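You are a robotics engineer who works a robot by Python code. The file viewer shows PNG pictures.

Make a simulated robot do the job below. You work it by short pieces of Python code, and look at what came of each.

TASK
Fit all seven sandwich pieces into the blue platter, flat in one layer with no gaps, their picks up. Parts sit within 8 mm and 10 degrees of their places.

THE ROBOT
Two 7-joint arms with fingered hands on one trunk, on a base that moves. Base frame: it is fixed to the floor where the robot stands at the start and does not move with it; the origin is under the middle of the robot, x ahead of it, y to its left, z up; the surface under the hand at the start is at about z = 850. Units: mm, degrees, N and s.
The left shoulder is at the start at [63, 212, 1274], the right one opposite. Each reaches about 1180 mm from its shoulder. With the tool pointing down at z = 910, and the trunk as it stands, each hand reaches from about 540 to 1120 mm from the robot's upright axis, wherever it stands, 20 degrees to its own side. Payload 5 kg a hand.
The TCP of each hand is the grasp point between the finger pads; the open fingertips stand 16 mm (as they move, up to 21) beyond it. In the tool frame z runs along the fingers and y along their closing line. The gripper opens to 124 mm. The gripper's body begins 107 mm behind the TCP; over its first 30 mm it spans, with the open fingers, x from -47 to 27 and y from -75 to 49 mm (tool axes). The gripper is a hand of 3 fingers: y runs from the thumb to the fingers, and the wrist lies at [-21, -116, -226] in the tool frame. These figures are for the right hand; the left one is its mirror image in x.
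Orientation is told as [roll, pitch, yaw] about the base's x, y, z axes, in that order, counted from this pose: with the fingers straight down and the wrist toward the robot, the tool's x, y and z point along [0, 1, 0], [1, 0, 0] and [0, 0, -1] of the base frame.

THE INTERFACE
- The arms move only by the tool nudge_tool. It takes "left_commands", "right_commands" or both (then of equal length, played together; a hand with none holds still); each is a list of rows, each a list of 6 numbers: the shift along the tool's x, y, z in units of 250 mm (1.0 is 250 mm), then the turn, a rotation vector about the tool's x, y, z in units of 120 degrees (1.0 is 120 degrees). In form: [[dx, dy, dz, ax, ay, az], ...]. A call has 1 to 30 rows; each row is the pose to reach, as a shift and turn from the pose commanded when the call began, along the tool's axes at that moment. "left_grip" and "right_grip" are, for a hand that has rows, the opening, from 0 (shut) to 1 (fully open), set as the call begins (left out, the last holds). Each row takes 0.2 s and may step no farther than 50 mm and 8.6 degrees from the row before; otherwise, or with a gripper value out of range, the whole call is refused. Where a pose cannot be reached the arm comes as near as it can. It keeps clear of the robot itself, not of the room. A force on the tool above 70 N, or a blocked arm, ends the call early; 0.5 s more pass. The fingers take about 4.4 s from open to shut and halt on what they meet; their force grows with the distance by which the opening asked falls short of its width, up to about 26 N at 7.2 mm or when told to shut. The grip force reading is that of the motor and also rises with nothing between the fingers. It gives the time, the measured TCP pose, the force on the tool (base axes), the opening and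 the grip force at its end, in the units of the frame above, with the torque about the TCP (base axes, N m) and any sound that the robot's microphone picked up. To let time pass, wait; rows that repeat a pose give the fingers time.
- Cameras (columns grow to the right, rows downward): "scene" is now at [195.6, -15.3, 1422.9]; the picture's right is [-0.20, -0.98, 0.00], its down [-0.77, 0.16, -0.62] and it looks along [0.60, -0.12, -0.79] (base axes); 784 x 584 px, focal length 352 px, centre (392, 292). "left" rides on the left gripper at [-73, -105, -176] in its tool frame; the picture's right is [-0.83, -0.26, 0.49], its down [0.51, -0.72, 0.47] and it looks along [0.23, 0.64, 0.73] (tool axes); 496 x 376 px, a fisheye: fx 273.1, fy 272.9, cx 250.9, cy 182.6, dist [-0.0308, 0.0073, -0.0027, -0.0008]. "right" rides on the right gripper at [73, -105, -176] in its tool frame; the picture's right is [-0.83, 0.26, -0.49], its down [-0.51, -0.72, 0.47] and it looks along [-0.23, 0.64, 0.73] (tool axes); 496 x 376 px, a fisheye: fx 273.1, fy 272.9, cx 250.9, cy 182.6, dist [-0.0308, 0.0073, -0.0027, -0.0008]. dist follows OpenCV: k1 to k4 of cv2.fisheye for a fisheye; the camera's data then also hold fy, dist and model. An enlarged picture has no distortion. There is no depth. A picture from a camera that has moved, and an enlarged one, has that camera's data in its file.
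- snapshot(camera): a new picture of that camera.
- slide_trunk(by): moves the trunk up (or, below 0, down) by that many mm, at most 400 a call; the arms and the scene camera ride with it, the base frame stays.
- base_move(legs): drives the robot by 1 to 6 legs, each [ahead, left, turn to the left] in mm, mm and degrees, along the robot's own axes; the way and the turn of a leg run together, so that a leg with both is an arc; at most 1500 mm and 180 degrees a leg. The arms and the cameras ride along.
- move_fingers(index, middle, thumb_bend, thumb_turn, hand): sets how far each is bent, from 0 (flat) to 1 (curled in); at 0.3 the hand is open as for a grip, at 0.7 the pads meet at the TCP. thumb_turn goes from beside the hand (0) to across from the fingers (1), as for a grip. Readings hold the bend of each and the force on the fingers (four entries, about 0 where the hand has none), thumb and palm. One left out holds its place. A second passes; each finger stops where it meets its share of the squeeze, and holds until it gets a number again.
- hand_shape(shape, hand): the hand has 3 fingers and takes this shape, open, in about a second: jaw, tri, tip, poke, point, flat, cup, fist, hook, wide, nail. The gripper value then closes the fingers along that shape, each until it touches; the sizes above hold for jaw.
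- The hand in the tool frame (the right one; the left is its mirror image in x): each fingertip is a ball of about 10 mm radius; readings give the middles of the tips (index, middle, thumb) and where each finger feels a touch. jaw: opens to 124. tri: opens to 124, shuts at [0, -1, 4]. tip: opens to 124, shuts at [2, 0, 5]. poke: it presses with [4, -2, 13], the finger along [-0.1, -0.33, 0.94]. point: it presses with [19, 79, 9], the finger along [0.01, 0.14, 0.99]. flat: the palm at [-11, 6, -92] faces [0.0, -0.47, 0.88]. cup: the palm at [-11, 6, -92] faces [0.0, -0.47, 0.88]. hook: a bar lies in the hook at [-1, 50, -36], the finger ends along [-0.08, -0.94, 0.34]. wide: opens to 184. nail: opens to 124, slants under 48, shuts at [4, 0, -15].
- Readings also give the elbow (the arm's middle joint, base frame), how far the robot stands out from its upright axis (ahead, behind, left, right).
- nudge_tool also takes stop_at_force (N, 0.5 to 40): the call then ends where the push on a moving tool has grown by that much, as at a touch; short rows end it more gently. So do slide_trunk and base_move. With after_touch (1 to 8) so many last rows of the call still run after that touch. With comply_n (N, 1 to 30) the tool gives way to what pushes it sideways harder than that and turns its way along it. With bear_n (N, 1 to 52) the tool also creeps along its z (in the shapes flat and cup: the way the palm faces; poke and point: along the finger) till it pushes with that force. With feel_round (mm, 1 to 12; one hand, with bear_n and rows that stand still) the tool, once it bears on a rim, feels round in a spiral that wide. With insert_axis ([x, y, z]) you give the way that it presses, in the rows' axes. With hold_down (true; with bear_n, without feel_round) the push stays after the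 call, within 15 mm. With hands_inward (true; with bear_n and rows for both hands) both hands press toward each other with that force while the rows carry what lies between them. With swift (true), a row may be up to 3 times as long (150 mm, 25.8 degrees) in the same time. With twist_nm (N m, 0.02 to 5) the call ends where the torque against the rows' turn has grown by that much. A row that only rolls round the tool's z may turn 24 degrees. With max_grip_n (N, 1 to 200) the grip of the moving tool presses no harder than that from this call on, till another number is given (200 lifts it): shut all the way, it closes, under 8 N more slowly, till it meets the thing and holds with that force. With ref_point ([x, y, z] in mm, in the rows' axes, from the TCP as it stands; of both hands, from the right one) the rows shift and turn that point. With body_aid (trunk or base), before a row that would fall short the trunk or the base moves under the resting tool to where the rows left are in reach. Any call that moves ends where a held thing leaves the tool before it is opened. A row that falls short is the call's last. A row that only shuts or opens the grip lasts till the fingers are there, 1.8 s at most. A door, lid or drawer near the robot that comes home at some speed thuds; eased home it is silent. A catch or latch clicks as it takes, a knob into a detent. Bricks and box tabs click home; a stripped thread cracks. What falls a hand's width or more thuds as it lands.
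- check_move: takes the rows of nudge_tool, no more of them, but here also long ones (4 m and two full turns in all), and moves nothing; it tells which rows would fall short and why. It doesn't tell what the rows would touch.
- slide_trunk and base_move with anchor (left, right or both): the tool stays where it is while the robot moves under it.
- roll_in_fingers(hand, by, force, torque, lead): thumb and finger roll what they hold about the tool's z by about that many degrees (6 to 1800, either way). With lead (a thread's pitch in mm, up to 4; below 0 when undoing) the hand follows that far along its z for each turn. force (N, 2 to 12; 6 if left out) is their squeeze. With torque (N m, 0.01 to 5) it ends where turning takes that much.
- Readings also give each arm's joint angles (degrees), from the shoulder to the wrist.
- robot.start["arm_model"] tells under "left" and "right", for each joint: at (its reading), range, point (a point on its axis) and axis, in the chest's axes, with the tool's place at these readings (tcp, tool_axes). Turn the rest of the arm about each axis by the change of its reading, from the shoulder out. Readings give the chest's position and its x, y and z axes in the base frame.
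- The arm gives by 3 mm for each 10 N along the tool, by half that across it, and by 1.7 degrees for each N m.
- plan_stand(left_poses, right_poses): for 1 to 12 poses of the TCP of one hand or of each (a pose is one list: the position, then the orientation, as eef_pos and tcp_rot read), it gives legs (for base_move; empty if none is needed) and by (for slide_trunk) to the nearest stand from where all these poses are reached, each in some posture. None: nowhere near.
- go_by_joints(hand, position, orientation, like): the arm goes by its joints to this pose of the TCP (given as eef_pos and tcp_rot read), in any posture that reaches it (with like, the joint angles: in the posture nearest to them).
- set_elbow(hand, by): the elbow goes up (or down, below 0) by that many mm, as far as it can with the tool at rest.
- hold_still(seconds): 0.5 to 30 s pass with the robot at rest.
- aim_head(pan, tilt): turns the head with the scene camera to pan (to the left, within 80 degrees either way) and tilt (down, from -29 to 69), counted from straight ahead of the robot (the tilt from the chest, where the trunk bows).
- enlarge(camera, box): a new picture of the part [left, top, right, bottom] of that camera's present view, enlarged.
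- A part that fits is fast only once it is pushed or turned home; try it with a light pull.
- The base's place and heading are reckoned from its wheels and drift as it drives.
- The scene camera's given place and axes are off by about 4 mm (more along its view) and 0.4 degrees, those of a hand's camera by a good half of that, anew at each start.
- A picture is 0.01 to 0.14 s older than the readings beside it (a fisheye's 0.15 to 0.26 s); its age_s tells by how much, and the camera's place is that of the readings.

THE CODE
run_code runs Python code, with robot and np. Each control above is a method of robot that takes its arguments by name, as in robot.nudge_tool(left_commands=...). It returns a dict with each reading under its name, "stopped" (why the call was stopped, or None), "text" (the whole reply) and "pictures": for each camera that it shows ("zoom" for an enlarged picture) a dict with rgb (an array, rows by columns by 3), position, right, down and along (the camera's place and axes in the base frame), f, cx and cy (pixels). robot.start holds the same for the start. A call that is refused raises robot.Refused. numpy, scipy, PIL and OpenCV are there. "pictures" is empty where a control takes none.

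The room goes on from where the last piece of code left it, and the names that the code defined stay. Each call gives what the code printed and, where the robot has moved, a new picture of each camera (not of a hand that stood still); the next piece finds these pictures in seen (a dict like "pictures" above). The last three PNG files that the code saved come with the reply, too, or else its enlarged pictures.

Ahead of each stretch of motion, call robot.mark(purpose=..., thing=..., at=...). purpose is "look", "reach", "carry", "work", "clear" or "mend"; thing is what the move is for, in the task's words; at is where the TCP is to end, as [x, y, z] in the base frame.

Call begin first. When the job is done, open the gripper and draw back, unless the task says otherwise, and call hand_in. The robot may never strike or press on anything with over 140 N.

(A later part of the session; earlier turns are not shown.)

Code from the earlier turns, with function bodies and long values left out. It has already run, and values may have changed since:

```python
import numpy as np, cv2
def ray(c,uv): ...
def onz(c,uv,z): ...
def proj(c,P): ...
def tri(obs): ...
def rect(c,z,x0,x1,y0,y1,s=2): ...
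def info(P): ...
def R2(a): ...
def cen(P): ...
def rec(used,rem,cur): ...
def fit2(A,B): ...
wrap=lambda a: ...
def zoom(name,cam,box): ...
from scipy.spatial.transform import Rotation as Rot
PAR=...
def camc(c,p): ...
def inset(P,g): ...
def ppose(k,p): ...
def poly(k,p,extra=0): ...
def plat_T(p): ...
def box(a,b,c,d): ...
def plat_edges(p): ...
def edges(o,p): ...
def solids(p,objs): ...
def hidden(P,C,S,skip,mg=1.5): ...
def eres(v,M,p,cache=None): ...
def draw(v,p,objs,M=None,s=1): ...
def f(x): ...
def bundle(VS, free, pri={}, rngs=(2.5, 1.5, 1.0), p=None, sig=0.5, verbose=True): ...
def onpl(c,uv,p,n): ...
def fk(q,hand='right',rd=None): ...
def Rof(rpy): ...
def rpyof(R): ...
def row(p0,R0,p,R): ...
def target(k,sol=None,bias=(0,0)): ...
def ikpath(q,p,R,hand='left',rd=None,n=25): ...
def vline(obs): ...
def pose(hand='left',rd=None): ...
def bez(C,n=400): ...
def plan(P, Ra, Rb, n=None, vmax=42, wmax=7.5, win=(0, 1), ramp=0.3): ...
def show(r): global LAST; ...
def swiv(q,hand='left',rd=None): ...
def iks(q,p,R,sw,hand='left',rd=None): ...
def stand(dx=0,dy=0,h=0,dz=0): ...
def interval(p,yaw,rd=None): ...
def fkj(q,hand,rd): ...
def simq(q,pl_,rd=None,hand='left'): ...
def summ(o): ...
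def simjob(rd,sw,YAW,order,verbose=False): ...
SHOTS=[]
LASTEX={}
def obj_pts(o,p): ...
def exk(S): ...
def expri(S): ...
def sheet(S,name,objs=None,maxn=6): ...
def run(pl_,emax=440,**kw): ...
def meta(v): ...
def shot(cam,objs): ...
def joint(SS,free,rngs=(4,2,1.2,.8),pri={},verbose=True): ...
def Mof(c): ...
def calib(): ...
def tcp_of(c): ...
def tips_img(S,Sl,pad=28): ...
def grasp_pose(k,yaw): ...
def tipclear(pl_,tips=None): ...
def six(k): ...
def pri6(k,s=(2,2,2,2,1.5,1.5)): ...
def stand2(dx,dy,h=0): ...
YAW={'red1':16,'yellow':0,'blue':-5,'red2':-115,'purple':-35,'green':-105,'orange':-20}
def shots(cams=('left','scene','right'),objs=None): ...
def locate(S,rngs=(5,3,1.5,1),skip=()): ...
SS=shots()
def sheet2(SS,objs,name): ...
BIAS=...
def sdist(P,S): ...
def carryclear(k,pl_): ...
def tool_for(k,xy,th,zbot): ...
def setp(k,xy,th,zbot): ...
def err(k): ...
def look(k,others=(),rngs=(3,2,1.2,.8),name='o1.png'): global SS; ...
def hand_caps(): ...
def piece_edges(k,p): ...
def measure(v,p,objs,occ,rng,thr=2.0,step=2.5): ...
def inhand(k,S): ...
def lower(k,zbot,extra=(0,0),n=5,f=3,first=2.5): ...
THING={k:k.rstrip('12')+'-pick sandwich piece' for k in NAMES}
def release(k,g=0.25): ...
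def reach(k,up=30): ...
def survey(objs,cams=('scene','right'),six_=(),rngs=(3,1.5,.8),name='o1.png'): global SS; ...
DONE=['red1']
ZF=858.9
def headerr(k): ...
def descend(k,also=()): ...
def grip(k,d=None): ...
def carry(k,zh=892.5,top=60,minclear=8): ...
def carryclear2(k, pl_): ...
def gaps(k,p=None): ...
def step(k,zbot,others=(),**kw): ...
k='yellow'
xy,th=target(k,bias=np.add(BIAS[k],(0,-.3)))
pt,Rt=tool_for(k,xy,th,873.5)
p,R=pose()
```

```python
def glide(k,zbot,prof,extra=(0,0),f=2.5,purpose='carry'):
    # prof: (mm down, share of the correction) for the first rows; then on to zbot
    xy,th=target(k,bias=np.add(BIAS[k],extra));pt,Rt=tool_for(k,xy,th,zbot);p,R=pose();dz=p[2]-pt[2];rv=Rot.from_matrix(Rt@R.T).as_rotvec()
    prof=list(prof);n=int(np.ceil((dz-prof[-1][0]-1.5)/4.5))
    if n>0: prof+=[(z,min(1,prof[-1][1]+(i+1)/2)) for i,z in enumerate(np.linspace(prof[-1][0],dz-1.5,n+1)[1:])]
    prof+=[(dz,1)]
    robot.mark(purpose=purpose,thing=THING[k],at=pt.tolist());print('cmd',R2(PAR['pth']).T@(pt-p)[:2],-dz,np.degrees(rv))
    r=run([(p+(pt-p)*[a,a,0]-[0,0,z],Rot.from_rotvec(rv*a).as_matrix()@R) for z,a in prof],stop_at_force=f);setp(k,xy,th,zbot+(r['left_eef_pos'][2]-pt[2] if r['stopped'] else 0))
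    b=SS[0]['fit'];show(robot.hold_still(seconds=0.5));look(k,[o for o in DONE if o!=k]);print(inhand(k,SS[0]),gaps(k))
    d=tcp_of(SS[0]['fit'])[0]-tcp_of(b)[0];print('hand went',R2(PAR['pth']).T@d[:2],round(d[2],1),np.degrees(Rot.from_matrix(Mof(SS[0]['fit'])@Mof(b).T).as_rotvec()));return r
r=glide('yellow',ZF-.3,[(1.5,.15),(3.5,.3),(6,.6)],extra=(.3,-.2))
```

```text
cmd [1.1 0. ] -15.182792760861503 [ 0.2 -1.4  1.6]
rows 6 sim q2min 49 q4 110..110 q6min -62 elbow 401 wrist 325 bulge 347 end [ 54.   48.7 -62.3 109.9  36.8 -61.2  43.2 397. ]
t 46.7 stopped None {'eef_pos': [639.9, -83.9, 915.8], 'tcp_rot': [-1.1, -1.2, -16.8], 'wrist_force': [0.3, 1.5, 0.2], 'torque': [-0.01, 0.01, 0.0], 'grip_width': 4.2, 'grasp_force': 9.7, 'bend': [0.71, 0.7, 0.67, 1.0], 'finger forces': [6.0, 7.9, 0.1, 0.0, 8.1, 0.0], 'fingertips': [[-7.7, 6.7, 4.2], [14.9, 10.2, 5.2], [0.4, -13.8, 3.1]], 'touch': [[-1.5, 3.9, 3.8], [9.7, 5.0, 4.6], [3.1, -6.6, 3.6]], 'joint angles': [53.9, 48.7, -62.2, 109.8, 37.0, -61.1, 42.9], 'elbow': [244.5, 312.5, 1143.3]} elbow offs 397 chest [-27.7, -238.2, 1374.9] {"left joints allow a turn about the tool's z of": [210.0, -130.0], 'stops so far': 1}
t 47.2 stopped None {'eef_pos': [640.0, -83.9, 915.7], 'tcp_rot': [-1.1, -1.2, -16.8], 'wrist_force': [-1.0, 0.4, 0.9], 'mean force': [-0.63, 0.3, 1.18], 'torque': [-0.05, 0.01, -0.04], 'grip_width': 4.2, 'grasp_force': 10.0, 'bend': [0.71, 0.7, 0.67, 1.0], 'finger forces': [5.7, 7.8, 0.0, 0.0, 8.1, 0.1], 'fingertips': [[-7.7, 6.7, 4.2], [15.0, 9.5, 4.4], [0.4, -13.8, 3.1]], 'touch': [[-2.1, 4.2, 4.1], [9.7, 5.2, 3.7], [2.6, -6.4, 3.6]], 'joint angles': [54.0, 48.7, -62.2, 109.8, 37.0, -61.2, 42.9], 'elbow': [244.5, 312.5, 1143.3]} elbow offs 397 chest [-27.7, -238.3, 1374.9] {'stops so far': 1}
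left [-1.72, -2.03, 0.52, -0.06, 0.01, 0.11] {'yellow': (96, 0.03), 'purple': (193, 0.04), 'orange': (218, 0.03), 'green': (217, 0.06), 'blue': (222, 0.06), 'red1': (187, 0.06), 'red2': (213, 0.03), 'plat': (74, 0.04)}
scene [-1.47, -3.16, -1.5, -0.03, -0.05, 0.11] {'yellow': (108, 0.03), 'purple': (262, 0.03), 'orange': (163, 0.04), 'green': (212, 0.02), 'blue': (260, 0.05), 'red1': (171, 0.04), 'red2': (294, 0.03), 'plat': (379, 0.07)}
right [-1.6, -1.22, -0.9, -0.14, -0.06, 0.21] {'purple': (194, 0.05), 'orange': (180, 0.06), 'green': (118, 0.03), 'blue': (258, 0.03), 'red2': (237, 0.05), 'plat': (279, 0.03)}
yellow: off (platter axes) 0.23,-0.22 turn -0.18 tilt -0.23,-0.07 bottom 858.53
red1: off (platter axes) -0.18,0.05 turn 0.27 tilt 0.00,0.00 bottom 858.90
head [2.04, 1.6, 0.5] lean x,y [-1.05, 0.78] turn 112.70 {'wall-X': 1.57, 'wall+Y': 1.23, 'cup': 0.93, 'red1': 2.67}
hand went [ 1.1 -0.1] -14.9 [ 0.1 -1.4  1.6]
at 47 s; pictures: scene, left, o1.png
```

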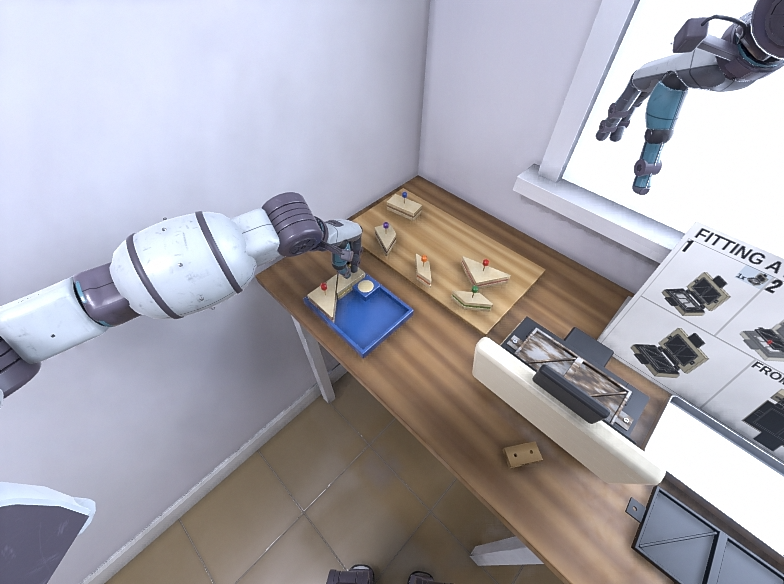

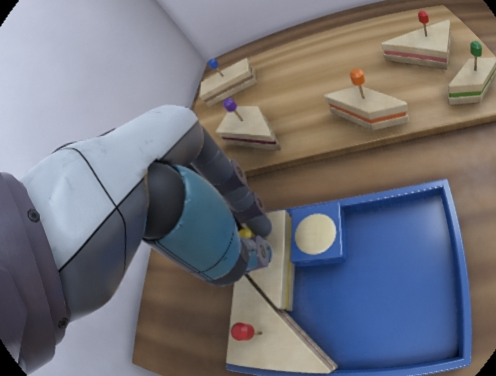

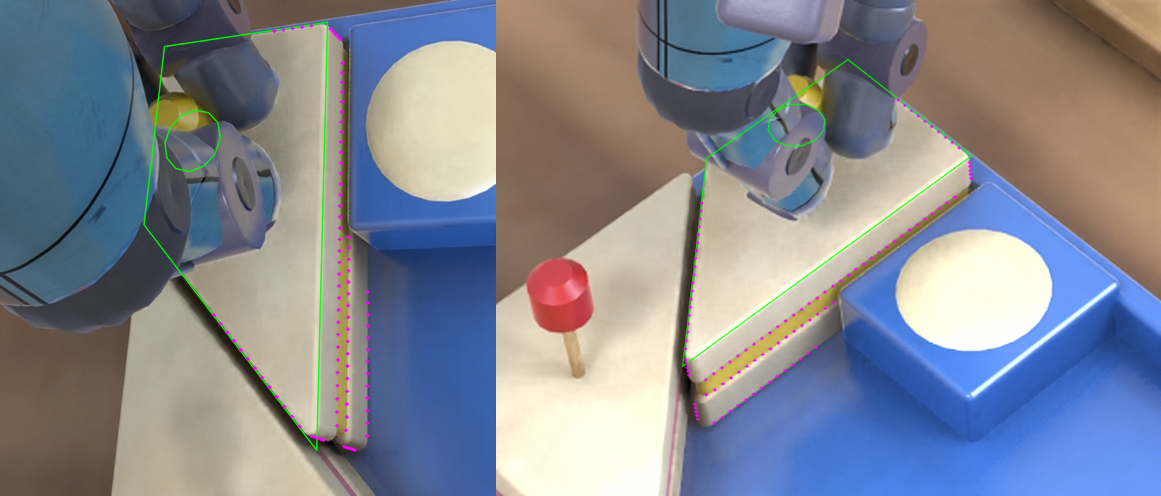

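```python
ZF=858.7
def settle(k):
    DONE.append(k);PAR.update({k+'z':ZF-PAR['zb'],k+'a':0.,k+'b':0.})
def take(k,also=()):
    LASTEX['left']=np.array([-3.5,-1.2,.5,-.2,0,.1])
    show(robot.hold_still(seconds=0.5));survey([k,*also],cams=('left','scene','right'),name='o2.png');d=headerr(k);print('to go',d)
    n=[sum(len(m[2]) for m in M) for S in SS for v,M in zip(S['V'],S['M']) if v[1]==[k]]
    assert SS[0]['cam']=='left' and sum(n)>250 and np.hypot(*d[:2])<6 and 24<-d[2]<36,n
    p,R=pose();robot.mark(purpose='reach',thing=THING[k],at=(p+d).tolist())
    r=run(plan(bez([p,p+d*[1,1,.3],p+d]),R,R,n=4,ramp=.5));assert r['stopped'] is None
    grip(k);survey([k],cams=('left','scene','right'),six_=[k]);print(inhand(k,SS[0]))
PAR['red1z']=ZF-PAR['zb']
release('yellow');settle('yellow');YAW['blue']=-15;r=reach('blue')
if r['stopped'] is None: take('blue',['yellow'])
```

```text
t 48.8 stopped None {'eef_pos': [640.1, -83.9, 915.5], 'tcp_rot': [-1.1, -1.2, -16.8], 'wrist_force': [-1.0, -0.1, -0.3], 'mean force': [-0.11, -0.09, 0.29], 'torque': [-0.02, 0.0, -0.02], 'grip_width': 32.8, 'grasp_force': 0.1, 'bend': [0.6, 0.6, 0.6, 1.0], 'finger forces': [0.0, 0.0, 0.0, 0.0, 0.1, 0.0], 'fingertips': [[-7.5, 25.3, 4.0], [16.0, 25.3, 5.2], [-0.3, -26.4, 2.7]], 'joint angles': [54.0, 48.7, -62.2, 109.8, 37.0, -61.1, 42.9], 'elbow': [244.5, 312.5, 1143.3]} elbow offs 397 chest [-27.5, -238.3, 1374.9] {"left joints allow a turn about the tool's z of": [210.0, -130.0], 'stops so far': 1}
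{'yellow': 7.2, 'blue': 16.4}
rows 12 sim q2min 14 q4 53..111 q6min -67 elbow 405 wrist 402 bulge 391 end [ 74.7  14.4 -63.1  52.8  46.6 -55.9  21.4 319.4]
t 51.7 stopped None {'eef_pos': [924.2, -199.9, 956.5], 'tcp_rot': [0.0, 0.1, -15.3], 'wrist_force': [0.6, -0.3, 0.1], 'torque': [-0.01, -0.02, -0.02], 'grip_width': 32.9, 'grasp_force': 0.0, 'bend': [0.6, 0.6, 0.59, 1.0], 'finger forces': [0.1, 0.0, 0.0, 0.0, 0.1, 0.1], 'fingertips': [[-7.5, 25.3, 4.0], [16.0, 25.3, 5.2], [0.0, -25.8, 3.4]], 'joint angles': [74.5, 14.5, -62.8, 52.8, 46.7, -55.9, 20.8], 'elbow': [430.5, 62.1, 1193.8]} elbow offs 321 chest [-27.8, -238.0, 1375.0] {"left joints allow a turn about the tool's z of": [50.0, -70.0], 'stops so far': 1}
t 52.2 stopped None {'eef_pos': [925.4, -199.9, 955.7], 'tcp_rot': [0.1, 0.1, -15.3], 'wrist_force': [0.7, -0.3, -0.5], 'mean force': [0.43, -0.14, 0.07], 'torque': [0.02, -0.03, 0.0], 'grip_width': 32.9, 'grasp_force': 0.1, 'bend': [0.6, 0.6, 0.59, 1.0], 'finger forces': [0.0, 0.0, 0.0, 0.0, 0.1, 0.1], 'fingertips': [[-7.5, 25.3, 4.0], [16.0, 25.3, 5.2], [0.0, -25.8, 3.4]], 'joint angles': [74.4, 14.5, -62.8, 52.9, 46.6, -55.8, 20.9], 'elbow': [427.7, 64.4, 1189.5]} elbow offs 321 chest [-27.7, -238.2, 1375.0] {'stops so far': 1}
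left [-3.43, -1.82, -0.57, -0.11, -0.01, 0.02] {'purple': (121, 0.03), 'blue': (112, 0.02)}
scene [-1.36, -2.8, -1.28, -0.06, -0.03, 0.1] {'yellow': (178, 0.02), 'purple': (262, 0.03), 'orange': (161, 0.05), 'green': (212, 0.02), 'blue': (247, 0.06), 'red1': (175, 0.1), 'red2': (296, 0.03), 'plat': (396, 0.0)}
right [-1.24, -1.69, -1.09, -0.11, -0.02, 0.22] {'purple': (197, 0.03), 'orange': (180, 0.06), 'green': (120, 0.03), 'blue': (246, 0.03), 'red2': (238, 0.05), 'plat': (279, 0.03)}
blue moved [-0.15, -0.1, 0.0, 0.06, 0.0, 0.0]
yellow moved [0.01, 0.29, 0.0, 0.34, 0.0, 0.0]
yellow: off (platter axes) -0.00,-0.39 turn 0.16 tilt 0.00,0.00 bottom 858.70
to go [  0.6   1.2 -30.5]
rows 4 sim q2min 13 q4 50..52 q6min -56 elbow 318 wrist 404 bulge 392 end [ 73.2  13.5 -63.2  50.1  46.3 -53.3  20.  311. ]
t 53.4 stopped None {'eef_pos': [925.9, -199.3, 924.7], 'tcp_rot': [0.0, 0.1, -15.3], 'wrist_force': [0.5, -0.7, 0.3], 'torque': [-0.01, 0.02, 0.05], 'grip_width': 32.9, 'grasp_force': 0.0, 'bend': [0.6, 0.6, 0.59, 1.0], 'finger forces': [0.0, 0.0, 0.1, 0.0, 0.1, 0.0], 'fingertips': [[-7.5, 25.3, 4.0], [16.0, 25.3, 5.2], [0.0, -25.8, 3.4]], 'joint angles': [73.0, 13.4, -62.7, 50.0, 46.1, -53.2, 19.7], 'elbow': [424.5, 51.8, 1181.6]} elbow offs 309 chest [-27.7, -238.3, 1375.0] {"left joints allow a turn about the tool's z of": [40.0, -70.0], 'stops so far': 1}
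t 55.6 stopped None {'eef_pos': [925.9, -199.0, 924.6], 'tcp_rot': [0.1, 0.0, -15.3], 'wrist_force': [0.6, -0.2, -0.8], 'mean force': [0.0, -0.11, 0.16], 'torque': [0.0, -0.02, -0.02], 'grip_width': 2.7, 'grasp_force': 6.9, 'bend': [0.7, 0.7, 0.68, 1.0], 'finger forces': [3.6, 4.6, 0.0, 0.0, 6.5, 0.0], 'fingertips': [[-8.9, 8.9, 4.8], [15.0, 8.7, 5.3], [-0.7, -13.2, 3.8]], 'touch': [[-2.2, 6.0, 5.5], [8.8, 5.3, 5.8], [1.3, -5.6, 4.3]], 'joint angles': [73.0, 13.4, -62.7, 50.1, 46.0, -53.2, 19.8], 'elbow': [424.5, 51.8, 1181.6]} elbow offs 309 chest [-27.6, -238.3, 1375.0] {"left joints allow a turn about the tool's z of": [40.0, -70.0], 'stops so far': 1}
left [-3.79, -0.49, 1.42, -0.22, -0.06, 0.14] {'purple': (121, 0.03), 'blue': (116, 0.02)}
scene [-1.53, -2.52, -1.36, -0.06, -0.05, 0.09] {'yellow': (177, 0.02), 'purple': (263, 0.03), 'orange': (161, 0.04), 'green': (213, 0.02), 'blue': (203, 0.06), 'red1': (175, 0.1), 'red2': (296, 0.03), 'plat': (395, 0.0)}
right [-1.28, -1.55, -0.97, -0.11, -0.01, 0.22] {'purple': (197, 0.04), 'orange': (180, 0.04), 'green': (119, 0.03), 'blue': (190, 0.04), 'red2': (238, 0.04), 'plat': (279, 0.03)}
blue moved [-1.33, -0.88, 0.48, 1.84, 0.35, 0.52]
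head [0.15, 2.08, 3.29] lean x,y [-0.33, 0.52] turn -168.33
at 56 s; pictures: scene, left, o1.png
```

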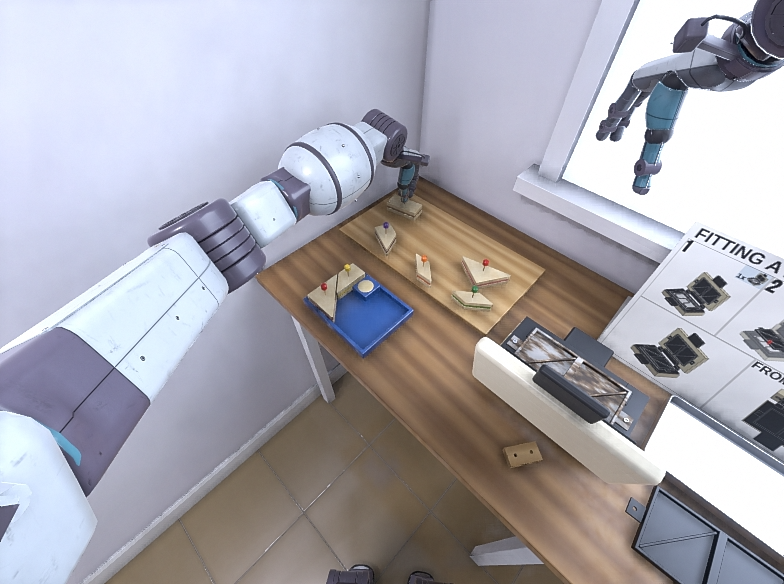

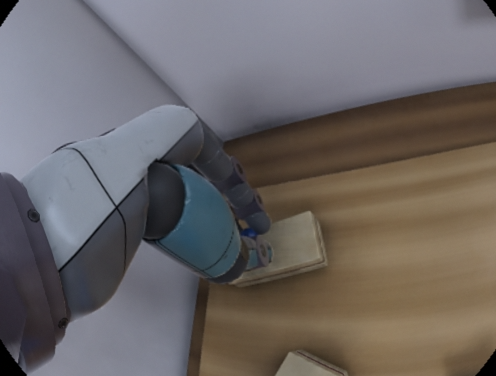

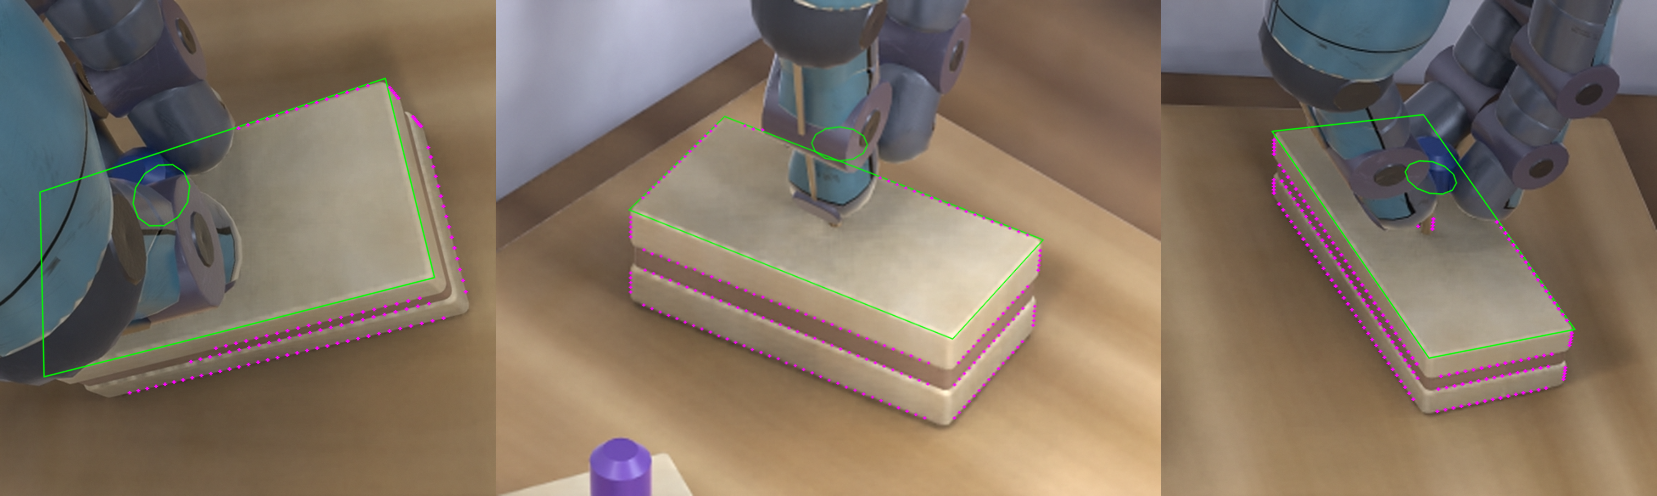

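```python
HEADC=np.array([1.1,2.6,3.8]);carry('blue',zh=883,minclear=10)
```

```text
top 92 {'purple': 10.3, 'orange': 16.4, 'plat': 7.2} {'purple': 10.6, 'orange': 15.4} end rpy [ -0.1  -0.6 -27.8]
rows 15 sim q2min 13 q4 50..118 q6min -70 elbow 394 wrist 404 bulge 392 end [ 55.6  43.6 -64.9 117.6  36.5 -67.5  40.8 388.6]
t 59.3 stopped None {'eef_pos': [578.0, -183.0, 943.8], 'tcp_rot': [-0.2, -0.5, -27.4], 'wrist_force': [-0.2, 0.4, 0.1], 'torque': [0.01, -0.01, -0.01], 'grip_width': 1.1, 'grasp_force': 7.1, 'bend': [0.7, 0.7, 0.69, 1.0], 'finger forces': [3.3, 4.3, 0.0, 0.0, 6.2, 0.0], 'fingertips': [[-9.0, 8.4, 4.3], [16.1, 8.8, 4.9], [-0.7, -13.2, 3.8]], 'touch': [[-2.2, 4.7, 5.0], [8.9, 5.7, 5.1], [1.5, -5.0, 4.0]], 'joint angles': [56.3, 43.6, -65.9, 117.4, 36.6, -67.4, 41.6], 'elbow': [275.8, 280.2, 1131.4]} elbow offs 392 chest [-28.1, -238.3, 1375.4] {"left joints allow a turn about the tool's z of": [210.0, -120.0], 'stops so far': 1}
t 59.8 stopped None {'eef_pos': [578.0, -183.0, 943.6], 'tcp_rot': [-0.2, -0.4, -27.4], 'wrist_force': [0.7, -0.2, -0.5], 'mean force': [0.2, 0.09, -0.43], 'torque': [-0.02, 0.03, -0.03], 'grip_width': 1.1, 'grasp_force': 7.2, 'bend': [0.7, 0.7, 0.69, 1.0], 'finger forces': [3.2, 4.3, 0.0, 0.0, 6.2, 0.0], 'fingertips': [[-9.0, 8.4, 4.3], [16.1, 8.8, 4.9], [-0.7, -13.2, 3.8]], 'touch': [[-2.5, 4.9, 5.5], [9.0, 4.3, 5.4], [1.9, -4.5, 4.0]], 'joint angles': [56.3, 43.6, -65.9, 117.4, 36.6, -67.4, 41.6], 'elbow': [275.8, 280.2, 1131.4]} elbow offs 392 chest [-28.1, -238.3, 1375.4] {'stops so far': 1}
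left [-0.44, -0.32, 0.26, -0.13, 0.07, 0.14] {'yellow': (143, 0.03), 'orange': (169, 0.05), 'green': (220, 0.03), 'blue': (119, 0.03), 'red1': (191, 0.04), 'red2': (310, 0.03), 'plat': (62, 0.02)}
scene [-1.44, -2.66, -1.49, -0.06, -0.05, 0.1] {'yellow': (174, 0.04), 'purple': (44, 0.06), 'orange': (168, 0.06), 'green': (214, 0.02), 'blue': (183, 0.03), 'red1': (174, 0.05), 'red2': (292, 0.03), 'plat': (319, 0.01)}
right [-1.37, -1.7, -1.17, -0.09, -0.03, 0.23] {'purple': (194, 0.03), 'orange': (180, 0.03), 'green': (119, 0.04), 'blue': (111, 0.06), 'red2': (238, 0.04), 'plat': (182, 0.05)}
blue: off (platter axes) -1.12,2.87 turn 1.21 tilt -0.20,0.57 bottom 882.62
head [0.32, 2.13, 3.11] lean x,y [0.06, 0.66] turn -169.27
at 60 s; pictures: scene, left, o1.png
```

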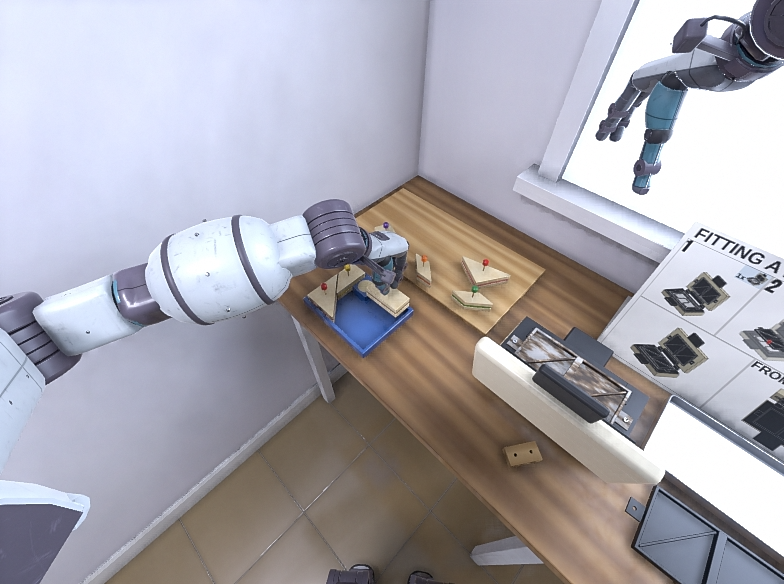

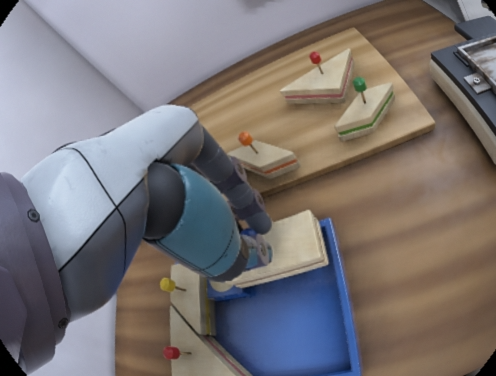

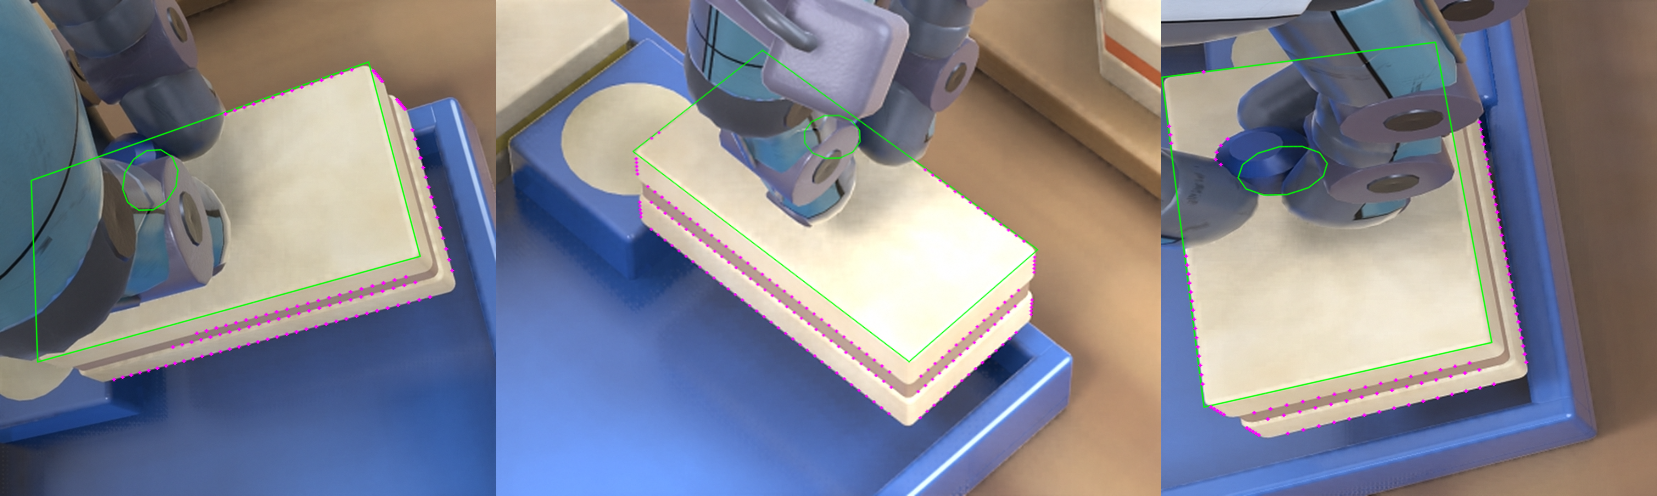

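```python
r=glide('blue',874,[(1.5,.6),(3.5,1),(6,1)],extra=(.4,-1.0))
```

```text
cmd [ 1.8 -4.1] -8.669497901917225 [ 0.2 -0.6 -1.2]
rows 5 sim q2min 44 q4 118..118 q6min -67 elbow 390 wrist 222 bulge 262 end [ 55.5  44.1 -66.4 117.6  35.7 -66.1  40.9 389.3]
t 61.3 stopped None {'eef_pos': [573.7, -182.2, 934.6], 'tcp_rot': [0.5, -1.1, -28.7], 'wrist_force': [0.4, 0.1, 0.2], 'torque': [-0.01, -0.03, -0.04], 'grip_width': 1.1, 'grasp_force': 7.3, 'bend': [0.7, 0.7, 0.69, 1.0], 'finger forces': [3.3, 4.3, 0.0, 0.0, 6.4, 0.0], 'fingertips': [[-9.0, 8.4, 4.3], [16.1, 8.8, 4.9], [-0.7, -13.2, 3.8]], 'touch': [[-2.4, 5.3, 4.5], [8.5, 5.0, 4.9], [2.5, -5.0, 3.7]], 'joint angles': [55.3, 44.2, -66.3, 117.8, 35.2, -65.8, 40.8], 'elbow': [267.3, 282.2, 1130.9]} elbow offs 388 chest [-28.0, -238.3, 1375.4] {"left joints allow a turn about the tool's z of": [210.0, -70.0], 'stops so far': 1}
t 61.8 stopped None {'eef_pos': [573.7, -182.2, 934.7], 'tcp_rot': [0.5, -1.1, -28.7], 'wrist_force': [0.5, 0.3, -0.6], 'mean force': [-0.06, 0.45, -0.65], 'torque': [-0.02, 0.03, -0.02], 'grip_width': 1.1, 'grasp_force': 6.5, 'bend': [0.7, 0.7, 0.69, 1.0], 'finger forces': [3.4, 4.3, 0.1, 0.0, 6.3, 0.0], 'fingertips': [[-9.0, 8.4, 4.3], [16.1, 8.8, 4.9], [-0.7, -13.2, 3.8]], 'touch': [[-2.7, 4.7, 5.1], [9.2, 5.2, 6.1], [2.6, -5.1, 3.9]], 'joint angles': [55.3, 44.2, -66.3, 117.8, 35.2, -65.8, 40.8], 'elbow': [267.3, 282.2, 1130.9]} elbow offs 388 chest [-28.1, -238.3, 1375.4] {'stops so far': 1}
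left [-1.44, -0.62, 0.84, -0.19, 0.22, 0.08] {'yellow': (148, 0.04), 'orange': (158, 0.04), 'green': (219, 0.02), 'blue': (119, 0.03), 'red1': (193, 0.05), 'red2': (301, 0.04), 'plat': (93, 0.03)}
scene [-1.5, -2.69, -1.56, -0.06, -0.05, 0.1] {'yellow': (115, 0.03), 'purple': (92, 0.05), 'orange': (168, 0.05), 'green': (213, 0.02), 'blue': (183, 0.03), 'red1': (170, 0.04), 'red2': (293, 0.03), 'plat': (312, 0.01)}
right [-1.36, -1.51, -0.99, -0.12, -0.04, 0.22] {'purple': (194, 0.03), 'orange': (180, 0.07), 'green': (119, 0.03), 'blue': (114, 0.04), 'red2': (237, 0.05), 'plat': (213, 0.04)}
blue: off (platter axes) 0.47,-1.03 turn -0.08 tilt -0.11,-0.34 bottom 873.50
red1: off (platter axes) -0.30,0.11 turn 0.25 tilt 0.00,0.00 bottom 858.70
yellow: off (platter axes) 0.09,-0.40 turn 0.18 tilt 0.00,0.00 bottom 858.70
head [0.28, 2.12, 3.21] lean x,y [0.11, 0.67] turn -169.24 {'wall+X': 0.94, 'wall+Y': 1.89, 'cup': 1.75}
hand went [ 1.9 -4.3] -9.1 [ 0.1 -0.9 -1.3]
at 62 s; pictures: scene, left, o1.png
```

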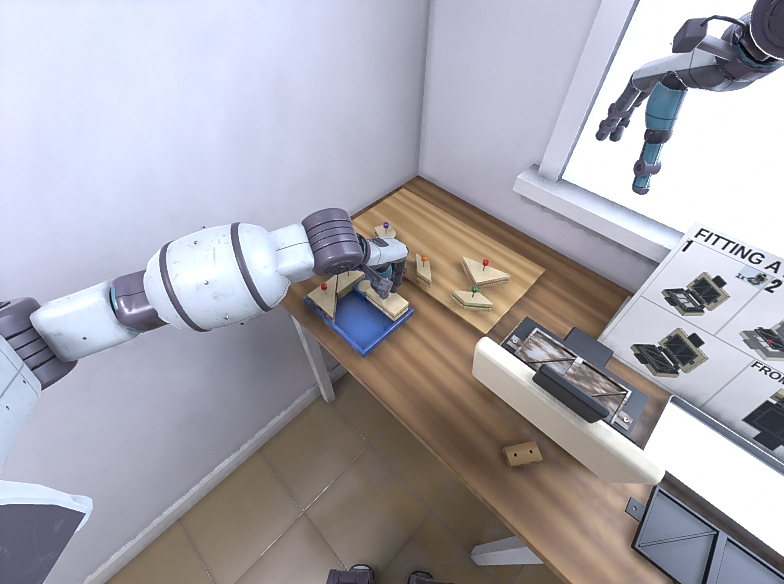

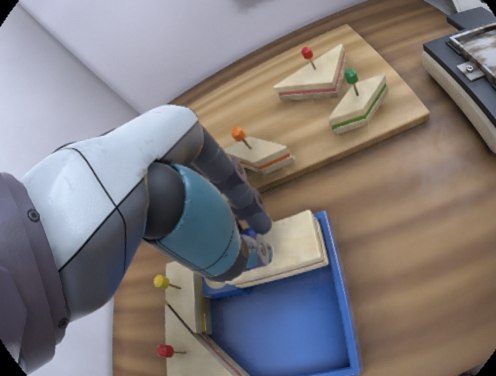

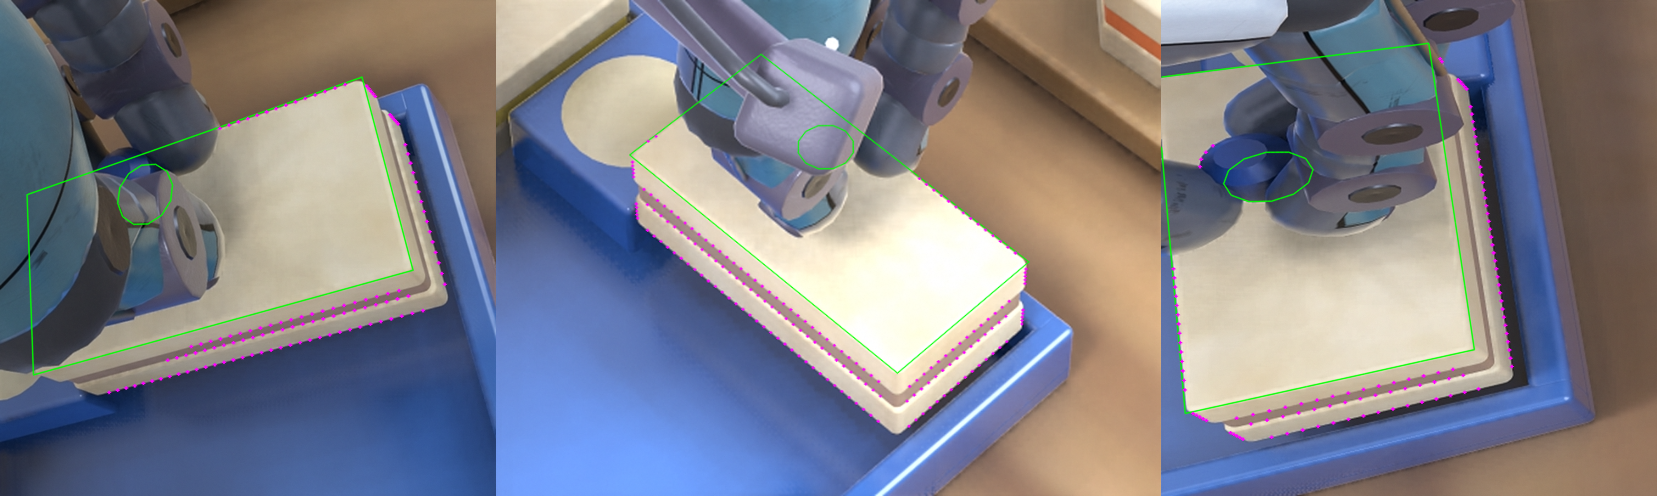

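```python
def enter(k,pre=(0,0),extra=(0,0),zin=(1.3,3.2,6),zbot=None,f=2.5,rot=1):
    zbot=ZF-.1 if zbot is None else zbot
    xy,th=target(k,bias=np.add(BIAS[k],extra));pt,Rt=tool_for(k,xy,th,zbot);p,R=pose();dz=p[2]-pt[2];rv=Rot.from_matrix(Rt@R.T).as_rotvec();p1=p+np.r_[R2(PAR['pth'])@pre,0]
    pl_=[(p1-[0,0,z],R) for z in zin];n=max(1,int(np.ceil((dz-zin[-1]-1.5)/4.8)))
    for i,z in enumerate(np.linspace(zin[-1],dz-1.5,n+1)[1:]):
        a=(i+1)/n;pl_.append((p1+(pt-p1)*[a,a,0]-[0,0,z],Rot.from_rotvec(rv*a).as_matrix()@R))
    pl_.append((pt,Rt))
    robot.mark(purpose='carry',thing=THING[k],at=pt.tolist());print('cmd',R2(PAR['pth']).T@(pt-p)[:2],-dz,np.degrees(rv))
    r=run(pl_,stop_at_force=f);setp(k,xy,th,zbot+(r['left_eef_pos'][2]-pt[2] if r['stopped'] else 0))
    b=SS[0]['fit'];show(robot.hold_still(seconds=0.5));look(k,[o for o in DONE if o!=k]);print(inhand(k,SS[0]),gaps(k))
    d=tcp_of(SS[0]['fit'])[0]-tcp_of(b)[0];print('hand went',R2(PAR['pth']).T@d[:2],round(d[2],1),np.degrees(Rot.from_matrix(Mof(SS[0]['fit'])@Mof(b).T).as_rotvec()));return r
r=enter('blue',pre=(-.8,0))
```

```text
cmd [-0.5  1.2] -14.882108976794711 [0.1 0.3 0.1]
rows 6 sim q2min 44 q4 117..118 q6min -66 elbow 389 wrist 222 bulge 261 end [ 54.6  43.7 -66.8 116.5  34.5 -65.   40.7 385.8]
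t 63.5 stopped None {'eef_pos': [575.8, -181.4, 919.2], 'tcp_rot': [0.0, -0.8, -28.9], 'wrist_force': [0.5, -0.2, 0.4], 'torque': [0.0, -0.01, -0.01], 'grip_width': 1.9, 'grasp_force': 7.0, 'bend': [0.7, 0.7, 0.68, 1.0], 'finger forces': [4.9, 5.6, 0.0, 0.0, 6.7, 0.0], 'fingertips': [[-7.8, 10.4, 4.6], [16.1, 8.8, 4.9], [-0.7, -13.2, 3.8]], 'touch': [[-2.0, 5.3, 4.5], [9.6, 5.3, 4.7], [1.8, -5.7, 3.9]], 'joint angles': [54.4, 43.8, -66.6, 116.5, 34.9, -64.7, 40.4], 'elbow': [267.1, 282.2, 1123.6]} elbow offs 388 chest [-28.1, -238.3, 1375.4] {"left joints allow a turn about the tool's z of": [210.0, -70.0], 'stops so far': 1}
t 64.0 stopped None {'eef_pos': [575.8, -181.3, 919.3], 'tcp_rot': [0.0, -0.8, -28.9], 'wrist_force': [0.6, -0.1, -0.4], 'mean force': [-0.32, -0.23, -0.66], 'torque': [0.0, 0.0, 0.02], 'grip_width': 2.1, 'grasp_force': 7.1, 'bend': [0.7, 0.7, 0.68, 1.0], 'finger forces': [4.4, 5.4, 0.0, 0.0, 6.3, 0.1], 'fingertips': [[-7.8, 10.4, 4.6], [16.1, 8.8, 4.9], [-0.4, -14.4, 3.8]], 'touch': [[-1.6, 5.3, 4.7], [9.6, 4.2, 4.8], [2.5, -5.1, 3.3]], 'joint angles': [54.4, 43.9, -66.6, 116.5, 34.9, -64.7, 40.4], 'elbow': [267.1, 282.2, 1123.6]} elbow offs 388 chest [-28.0, -238.3, 1375.4] {'stops so far': 1}
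left [-0.85, -2.37, 0.99, 0.03, 0.1, 0.13] {'yellow': (151, 0.03), 'orange': (152, 0.03), 'green': (220, 0.03), 'blue': (113, 0.02), 'red1': (193, 0.06), 'red2': (297, 0.04), 'plat': (62, 0.0)}
scene [-1.43, -2.74, -1.36, -0.05, -0.05, 0.1] {'yellow': (92, 0.03), 'purple': (135, 0.03), 'orange': (167, 0.04), 'green': (211, 0.03), 'blue': (163, 0.03), 'red1': (152, 0.05), 'red2': (293, 0.03), 'plat': (312, 0.06)}
right [-1.5, -1.55, -1.07, -0.11, -0.04, 0.22] {'purple': (194, 0.05), 'orange': (180, 0.03), 'green': (120, 0.04), 'blue': (66, 0.03), 'red2': (238, 0.04), 'plat': (201, 0.04)}
blue: off (platter axes) -0.27,-1.22 turn 2.13 tilt 0.76,0.65 bottom 859.61
red1: off (platter axes) -0.31,0.10 turn 0.25 tilt 0.00,0.00 bottom 858.70
yellow: off (platter axes) 0.04,-0.42 turn 0.18 tilt 0.00,0.00 bottom 858.70
head [0.33, 1.92, 2.82] lean x,y [-0.45, 1.55] turn -171.44 {'wall+X': 0.98, 'wall+Y': 1.14, 'cup': 0.26}
hand went [-0.7  0.7] -14.3 [-0.1  0.5  0. ]
at 64 s; pictures: scene, left, o1.png
```

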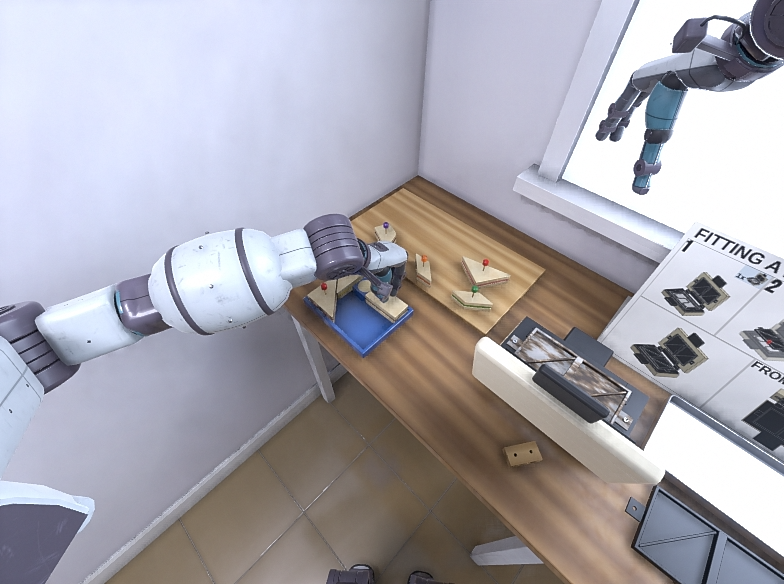

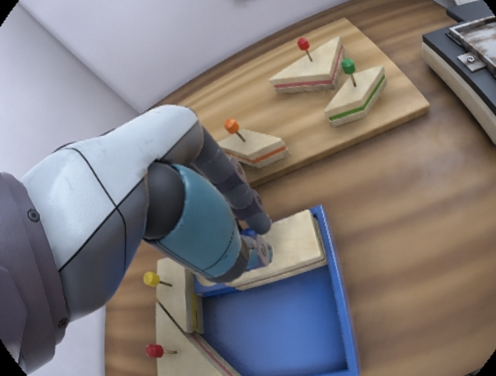

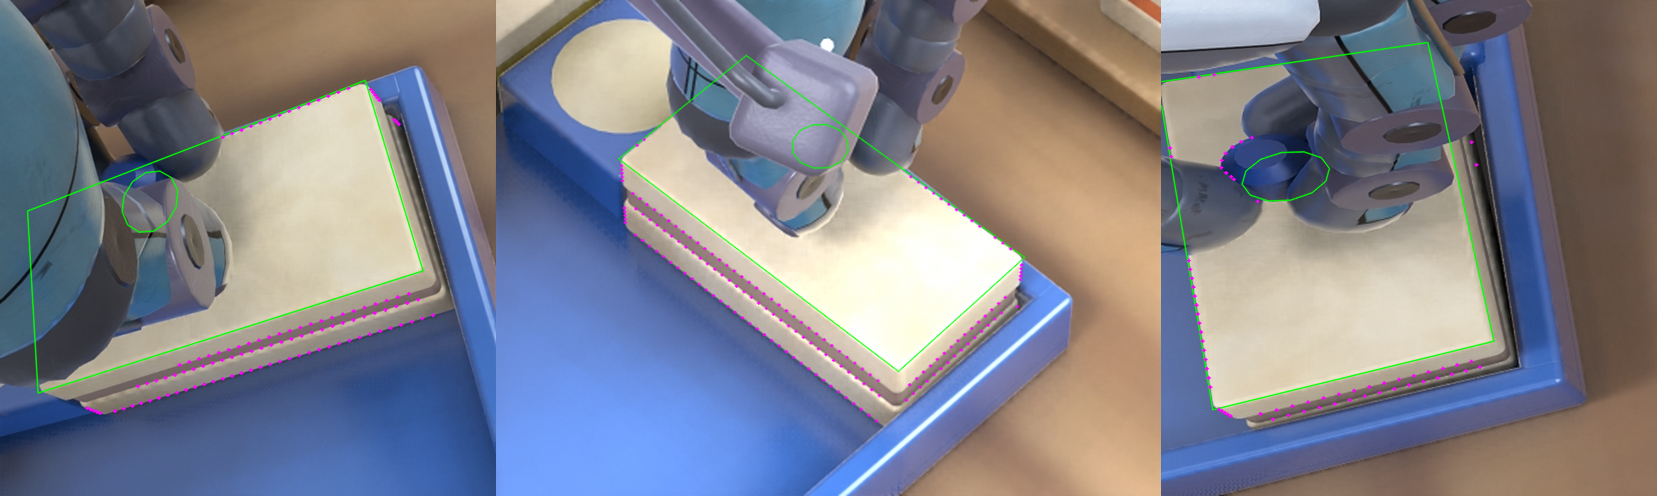

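```python
def seat(k,extra=(0,0),zbot=None,f=2.5):
    zbot=ZF-.1 if zbot is None else zbot
    xy,th=target(k,bias=np.add(BIAS[k],extra));pt,Rt=tool_for(k,xy,th,zbot);p,R=pose();rv=Rot.from_matrix(Rt@R.T).as_rotvec();zt=max(p[2],pt[2]+.6)
    robot.mark(purpose='carry',thing=THING[k],at=pt.tolist());print('cmd',R2(PAR['pth']).T@(pt-p)[:2],pt[2]-p[2],np.degrees(rv))
    r=run([(np.r_[(p+pt)[:2]/2,zt],Rot.from_rotvec(rv/2).as_matrix()@R),(np.r_[pt[:2],zt],Rt),(pt,Rt)],stop_at_force=f);setp(k,xy,th,zbot)
    b=SS[0]['fit'];show(robot.hold_still(seconds=0.5));look(k,[o for o in DONE if o!=k]);print(inhand(k,SS[0]),gaps(k))
    d=tcp_of(SS[0]['fit'])[0]-tcp_of(b)[0];print('hand went',R2(PAR['pth']).T@d[:2],round(d[2],1),np.degrees(Rot.from_matrix(Mof(SS[0]['fit'])@Mof(b).T).as_rotvec()));return r
r=seat('blue')
```

```text
cmd [0.1 0.5] -1.0306415955258217 [-0.8 -0.6 -2.1]
rows 3 sim q2min 44 q4 116..116 q6min -63 elbow 387 wrist 229 bulge 267 end [ 54.2  44.6 -66.7 116.3  35.9 -61.9  38.2 387.2]
t 65.1 stopped None {'eef_pos': [575.7, -181.2, 917.8], 'tcp_rot': [-0.1, -1.5, -30.9], 'wrist_force': [0.1, -0.3, -1.2], 'torque': [-0.02, -0.03, 0.01], 'grip_width': 4.0, 'grasp_force': 7.5, 'bend': [0.7, 0.7, 0.68, 1.0], 'finger forces': [3.9, 5.7, 0.0, 0.0, 7.0, 0.0], 'fingertips': [[-9.2, 9.0, 3.4], [15.9, 9.2, 3.2], [-0.3, -13.6, 3.6]], 'touch': [[-3.0, 5.5, 4.3], [10.4, 4.2, 3.8], [1.7, -6.2, 3.1]], 'joint angles': [54.4, 44.4, -66.7, 116.3, 35.9, -62.5, 38.2], 'elbow': [261.2, 285.5, 1129.6]} elbow offs 387 chest [-28.0, -238.4, 1375.4] {"left joints allow a turn about the tool's z of": [210.0, -70.0], 'stops so far': 1}
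t 65.6 stopped None {'eef_pos': [575.6, -181.0, 917.9], 'tcp_rot': [-0.1, -1.5, -30.9], 'wrist_force': [-0.5, 0.8, 0.3], 'mean force': [0.12, 0.31, -0.22], 'torque': [0.03, -0.02, 0.0], 'grip_width': 3.1, 'grasp_force': 8.9, 'bend': [0.7, 0.7, 0.68, 1.0], 'finger forces': [3.7, 6.0, 0.1, 0.1, 7.6, 0.0], 'fingertips': [[-9.2, 9.0, 3.4], [15.9, 9.2, 3.2], [-1.4, -14.3, 3.7]], 'touch': [[-3.3, 5.7, 4.2], [10.2, 4.2, 3.5], [1.6, -6.0, 3.2]], 'joint angles': [54.4, 44.4, -66.7, 116.3, 35.9, -62.5, 38.2], 'elbow': [261.2, 285.5, 1129.6]} elbow offs 387 chest [-28.1, -238.3, 1375.4] {'stops so far': 1}
left [0.21, -0.44, 0.72, -0.18, 0.08, 0.03] {'yellow': (155, 0.03), 'orange': (140, 0.04), 'green': (222, 0.03), 'blue': (110, 0.02), 'red1': (196, 0.05), 'red2': (297, 0.03), 'plat': (68, 0.03)}
scene [-1.3, -2.72, -1.43, -0.05, -0.04, 0.1] {'yellow': (89, 0.03), 'purple': (144, 0.03), 'orange': (167, 0.05), 'green': (213, 0.03), 'blue': (159, 0.02), 'red1': (155, 0.03), 'red2': (294, 0.04), 'plat': (309, 0.06)}
right [-1.34, -1.6, -1.19, -0.1, -0.03, 0.22] {'purple': (194, 0.03), 'orange': (180, 0.04), 'green': (119, 0.04), 'blue': (68, 0.03), 'red2': (238, 0.04), 'plat': (199, 0.03)}
blue: off (platter axes) 0.07,-0.50 turn -0.12 tilt 0.15,0.24 bottom 859.08
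red1: off (platter axes) -0.34,0.11 turn 0.23 tilt 0.00,0.00 bottom 858.70
yellow: off (platter axes) 0.06,-0.37 turn 0.11 tilt 0.00,0.00 bottom 858.70
head [0.21, 1.73, 2.35] lean x,y [-0.25, 1.56] turn -171.44 {'wall+X': 1.25, 'wall+Y': 1.64, 'cup': 1.41}
hand went [-0.   0.5] -1.0 [-0.5 -0.5 -2.3]
at 66 s; pictures: scene, o1.png
```

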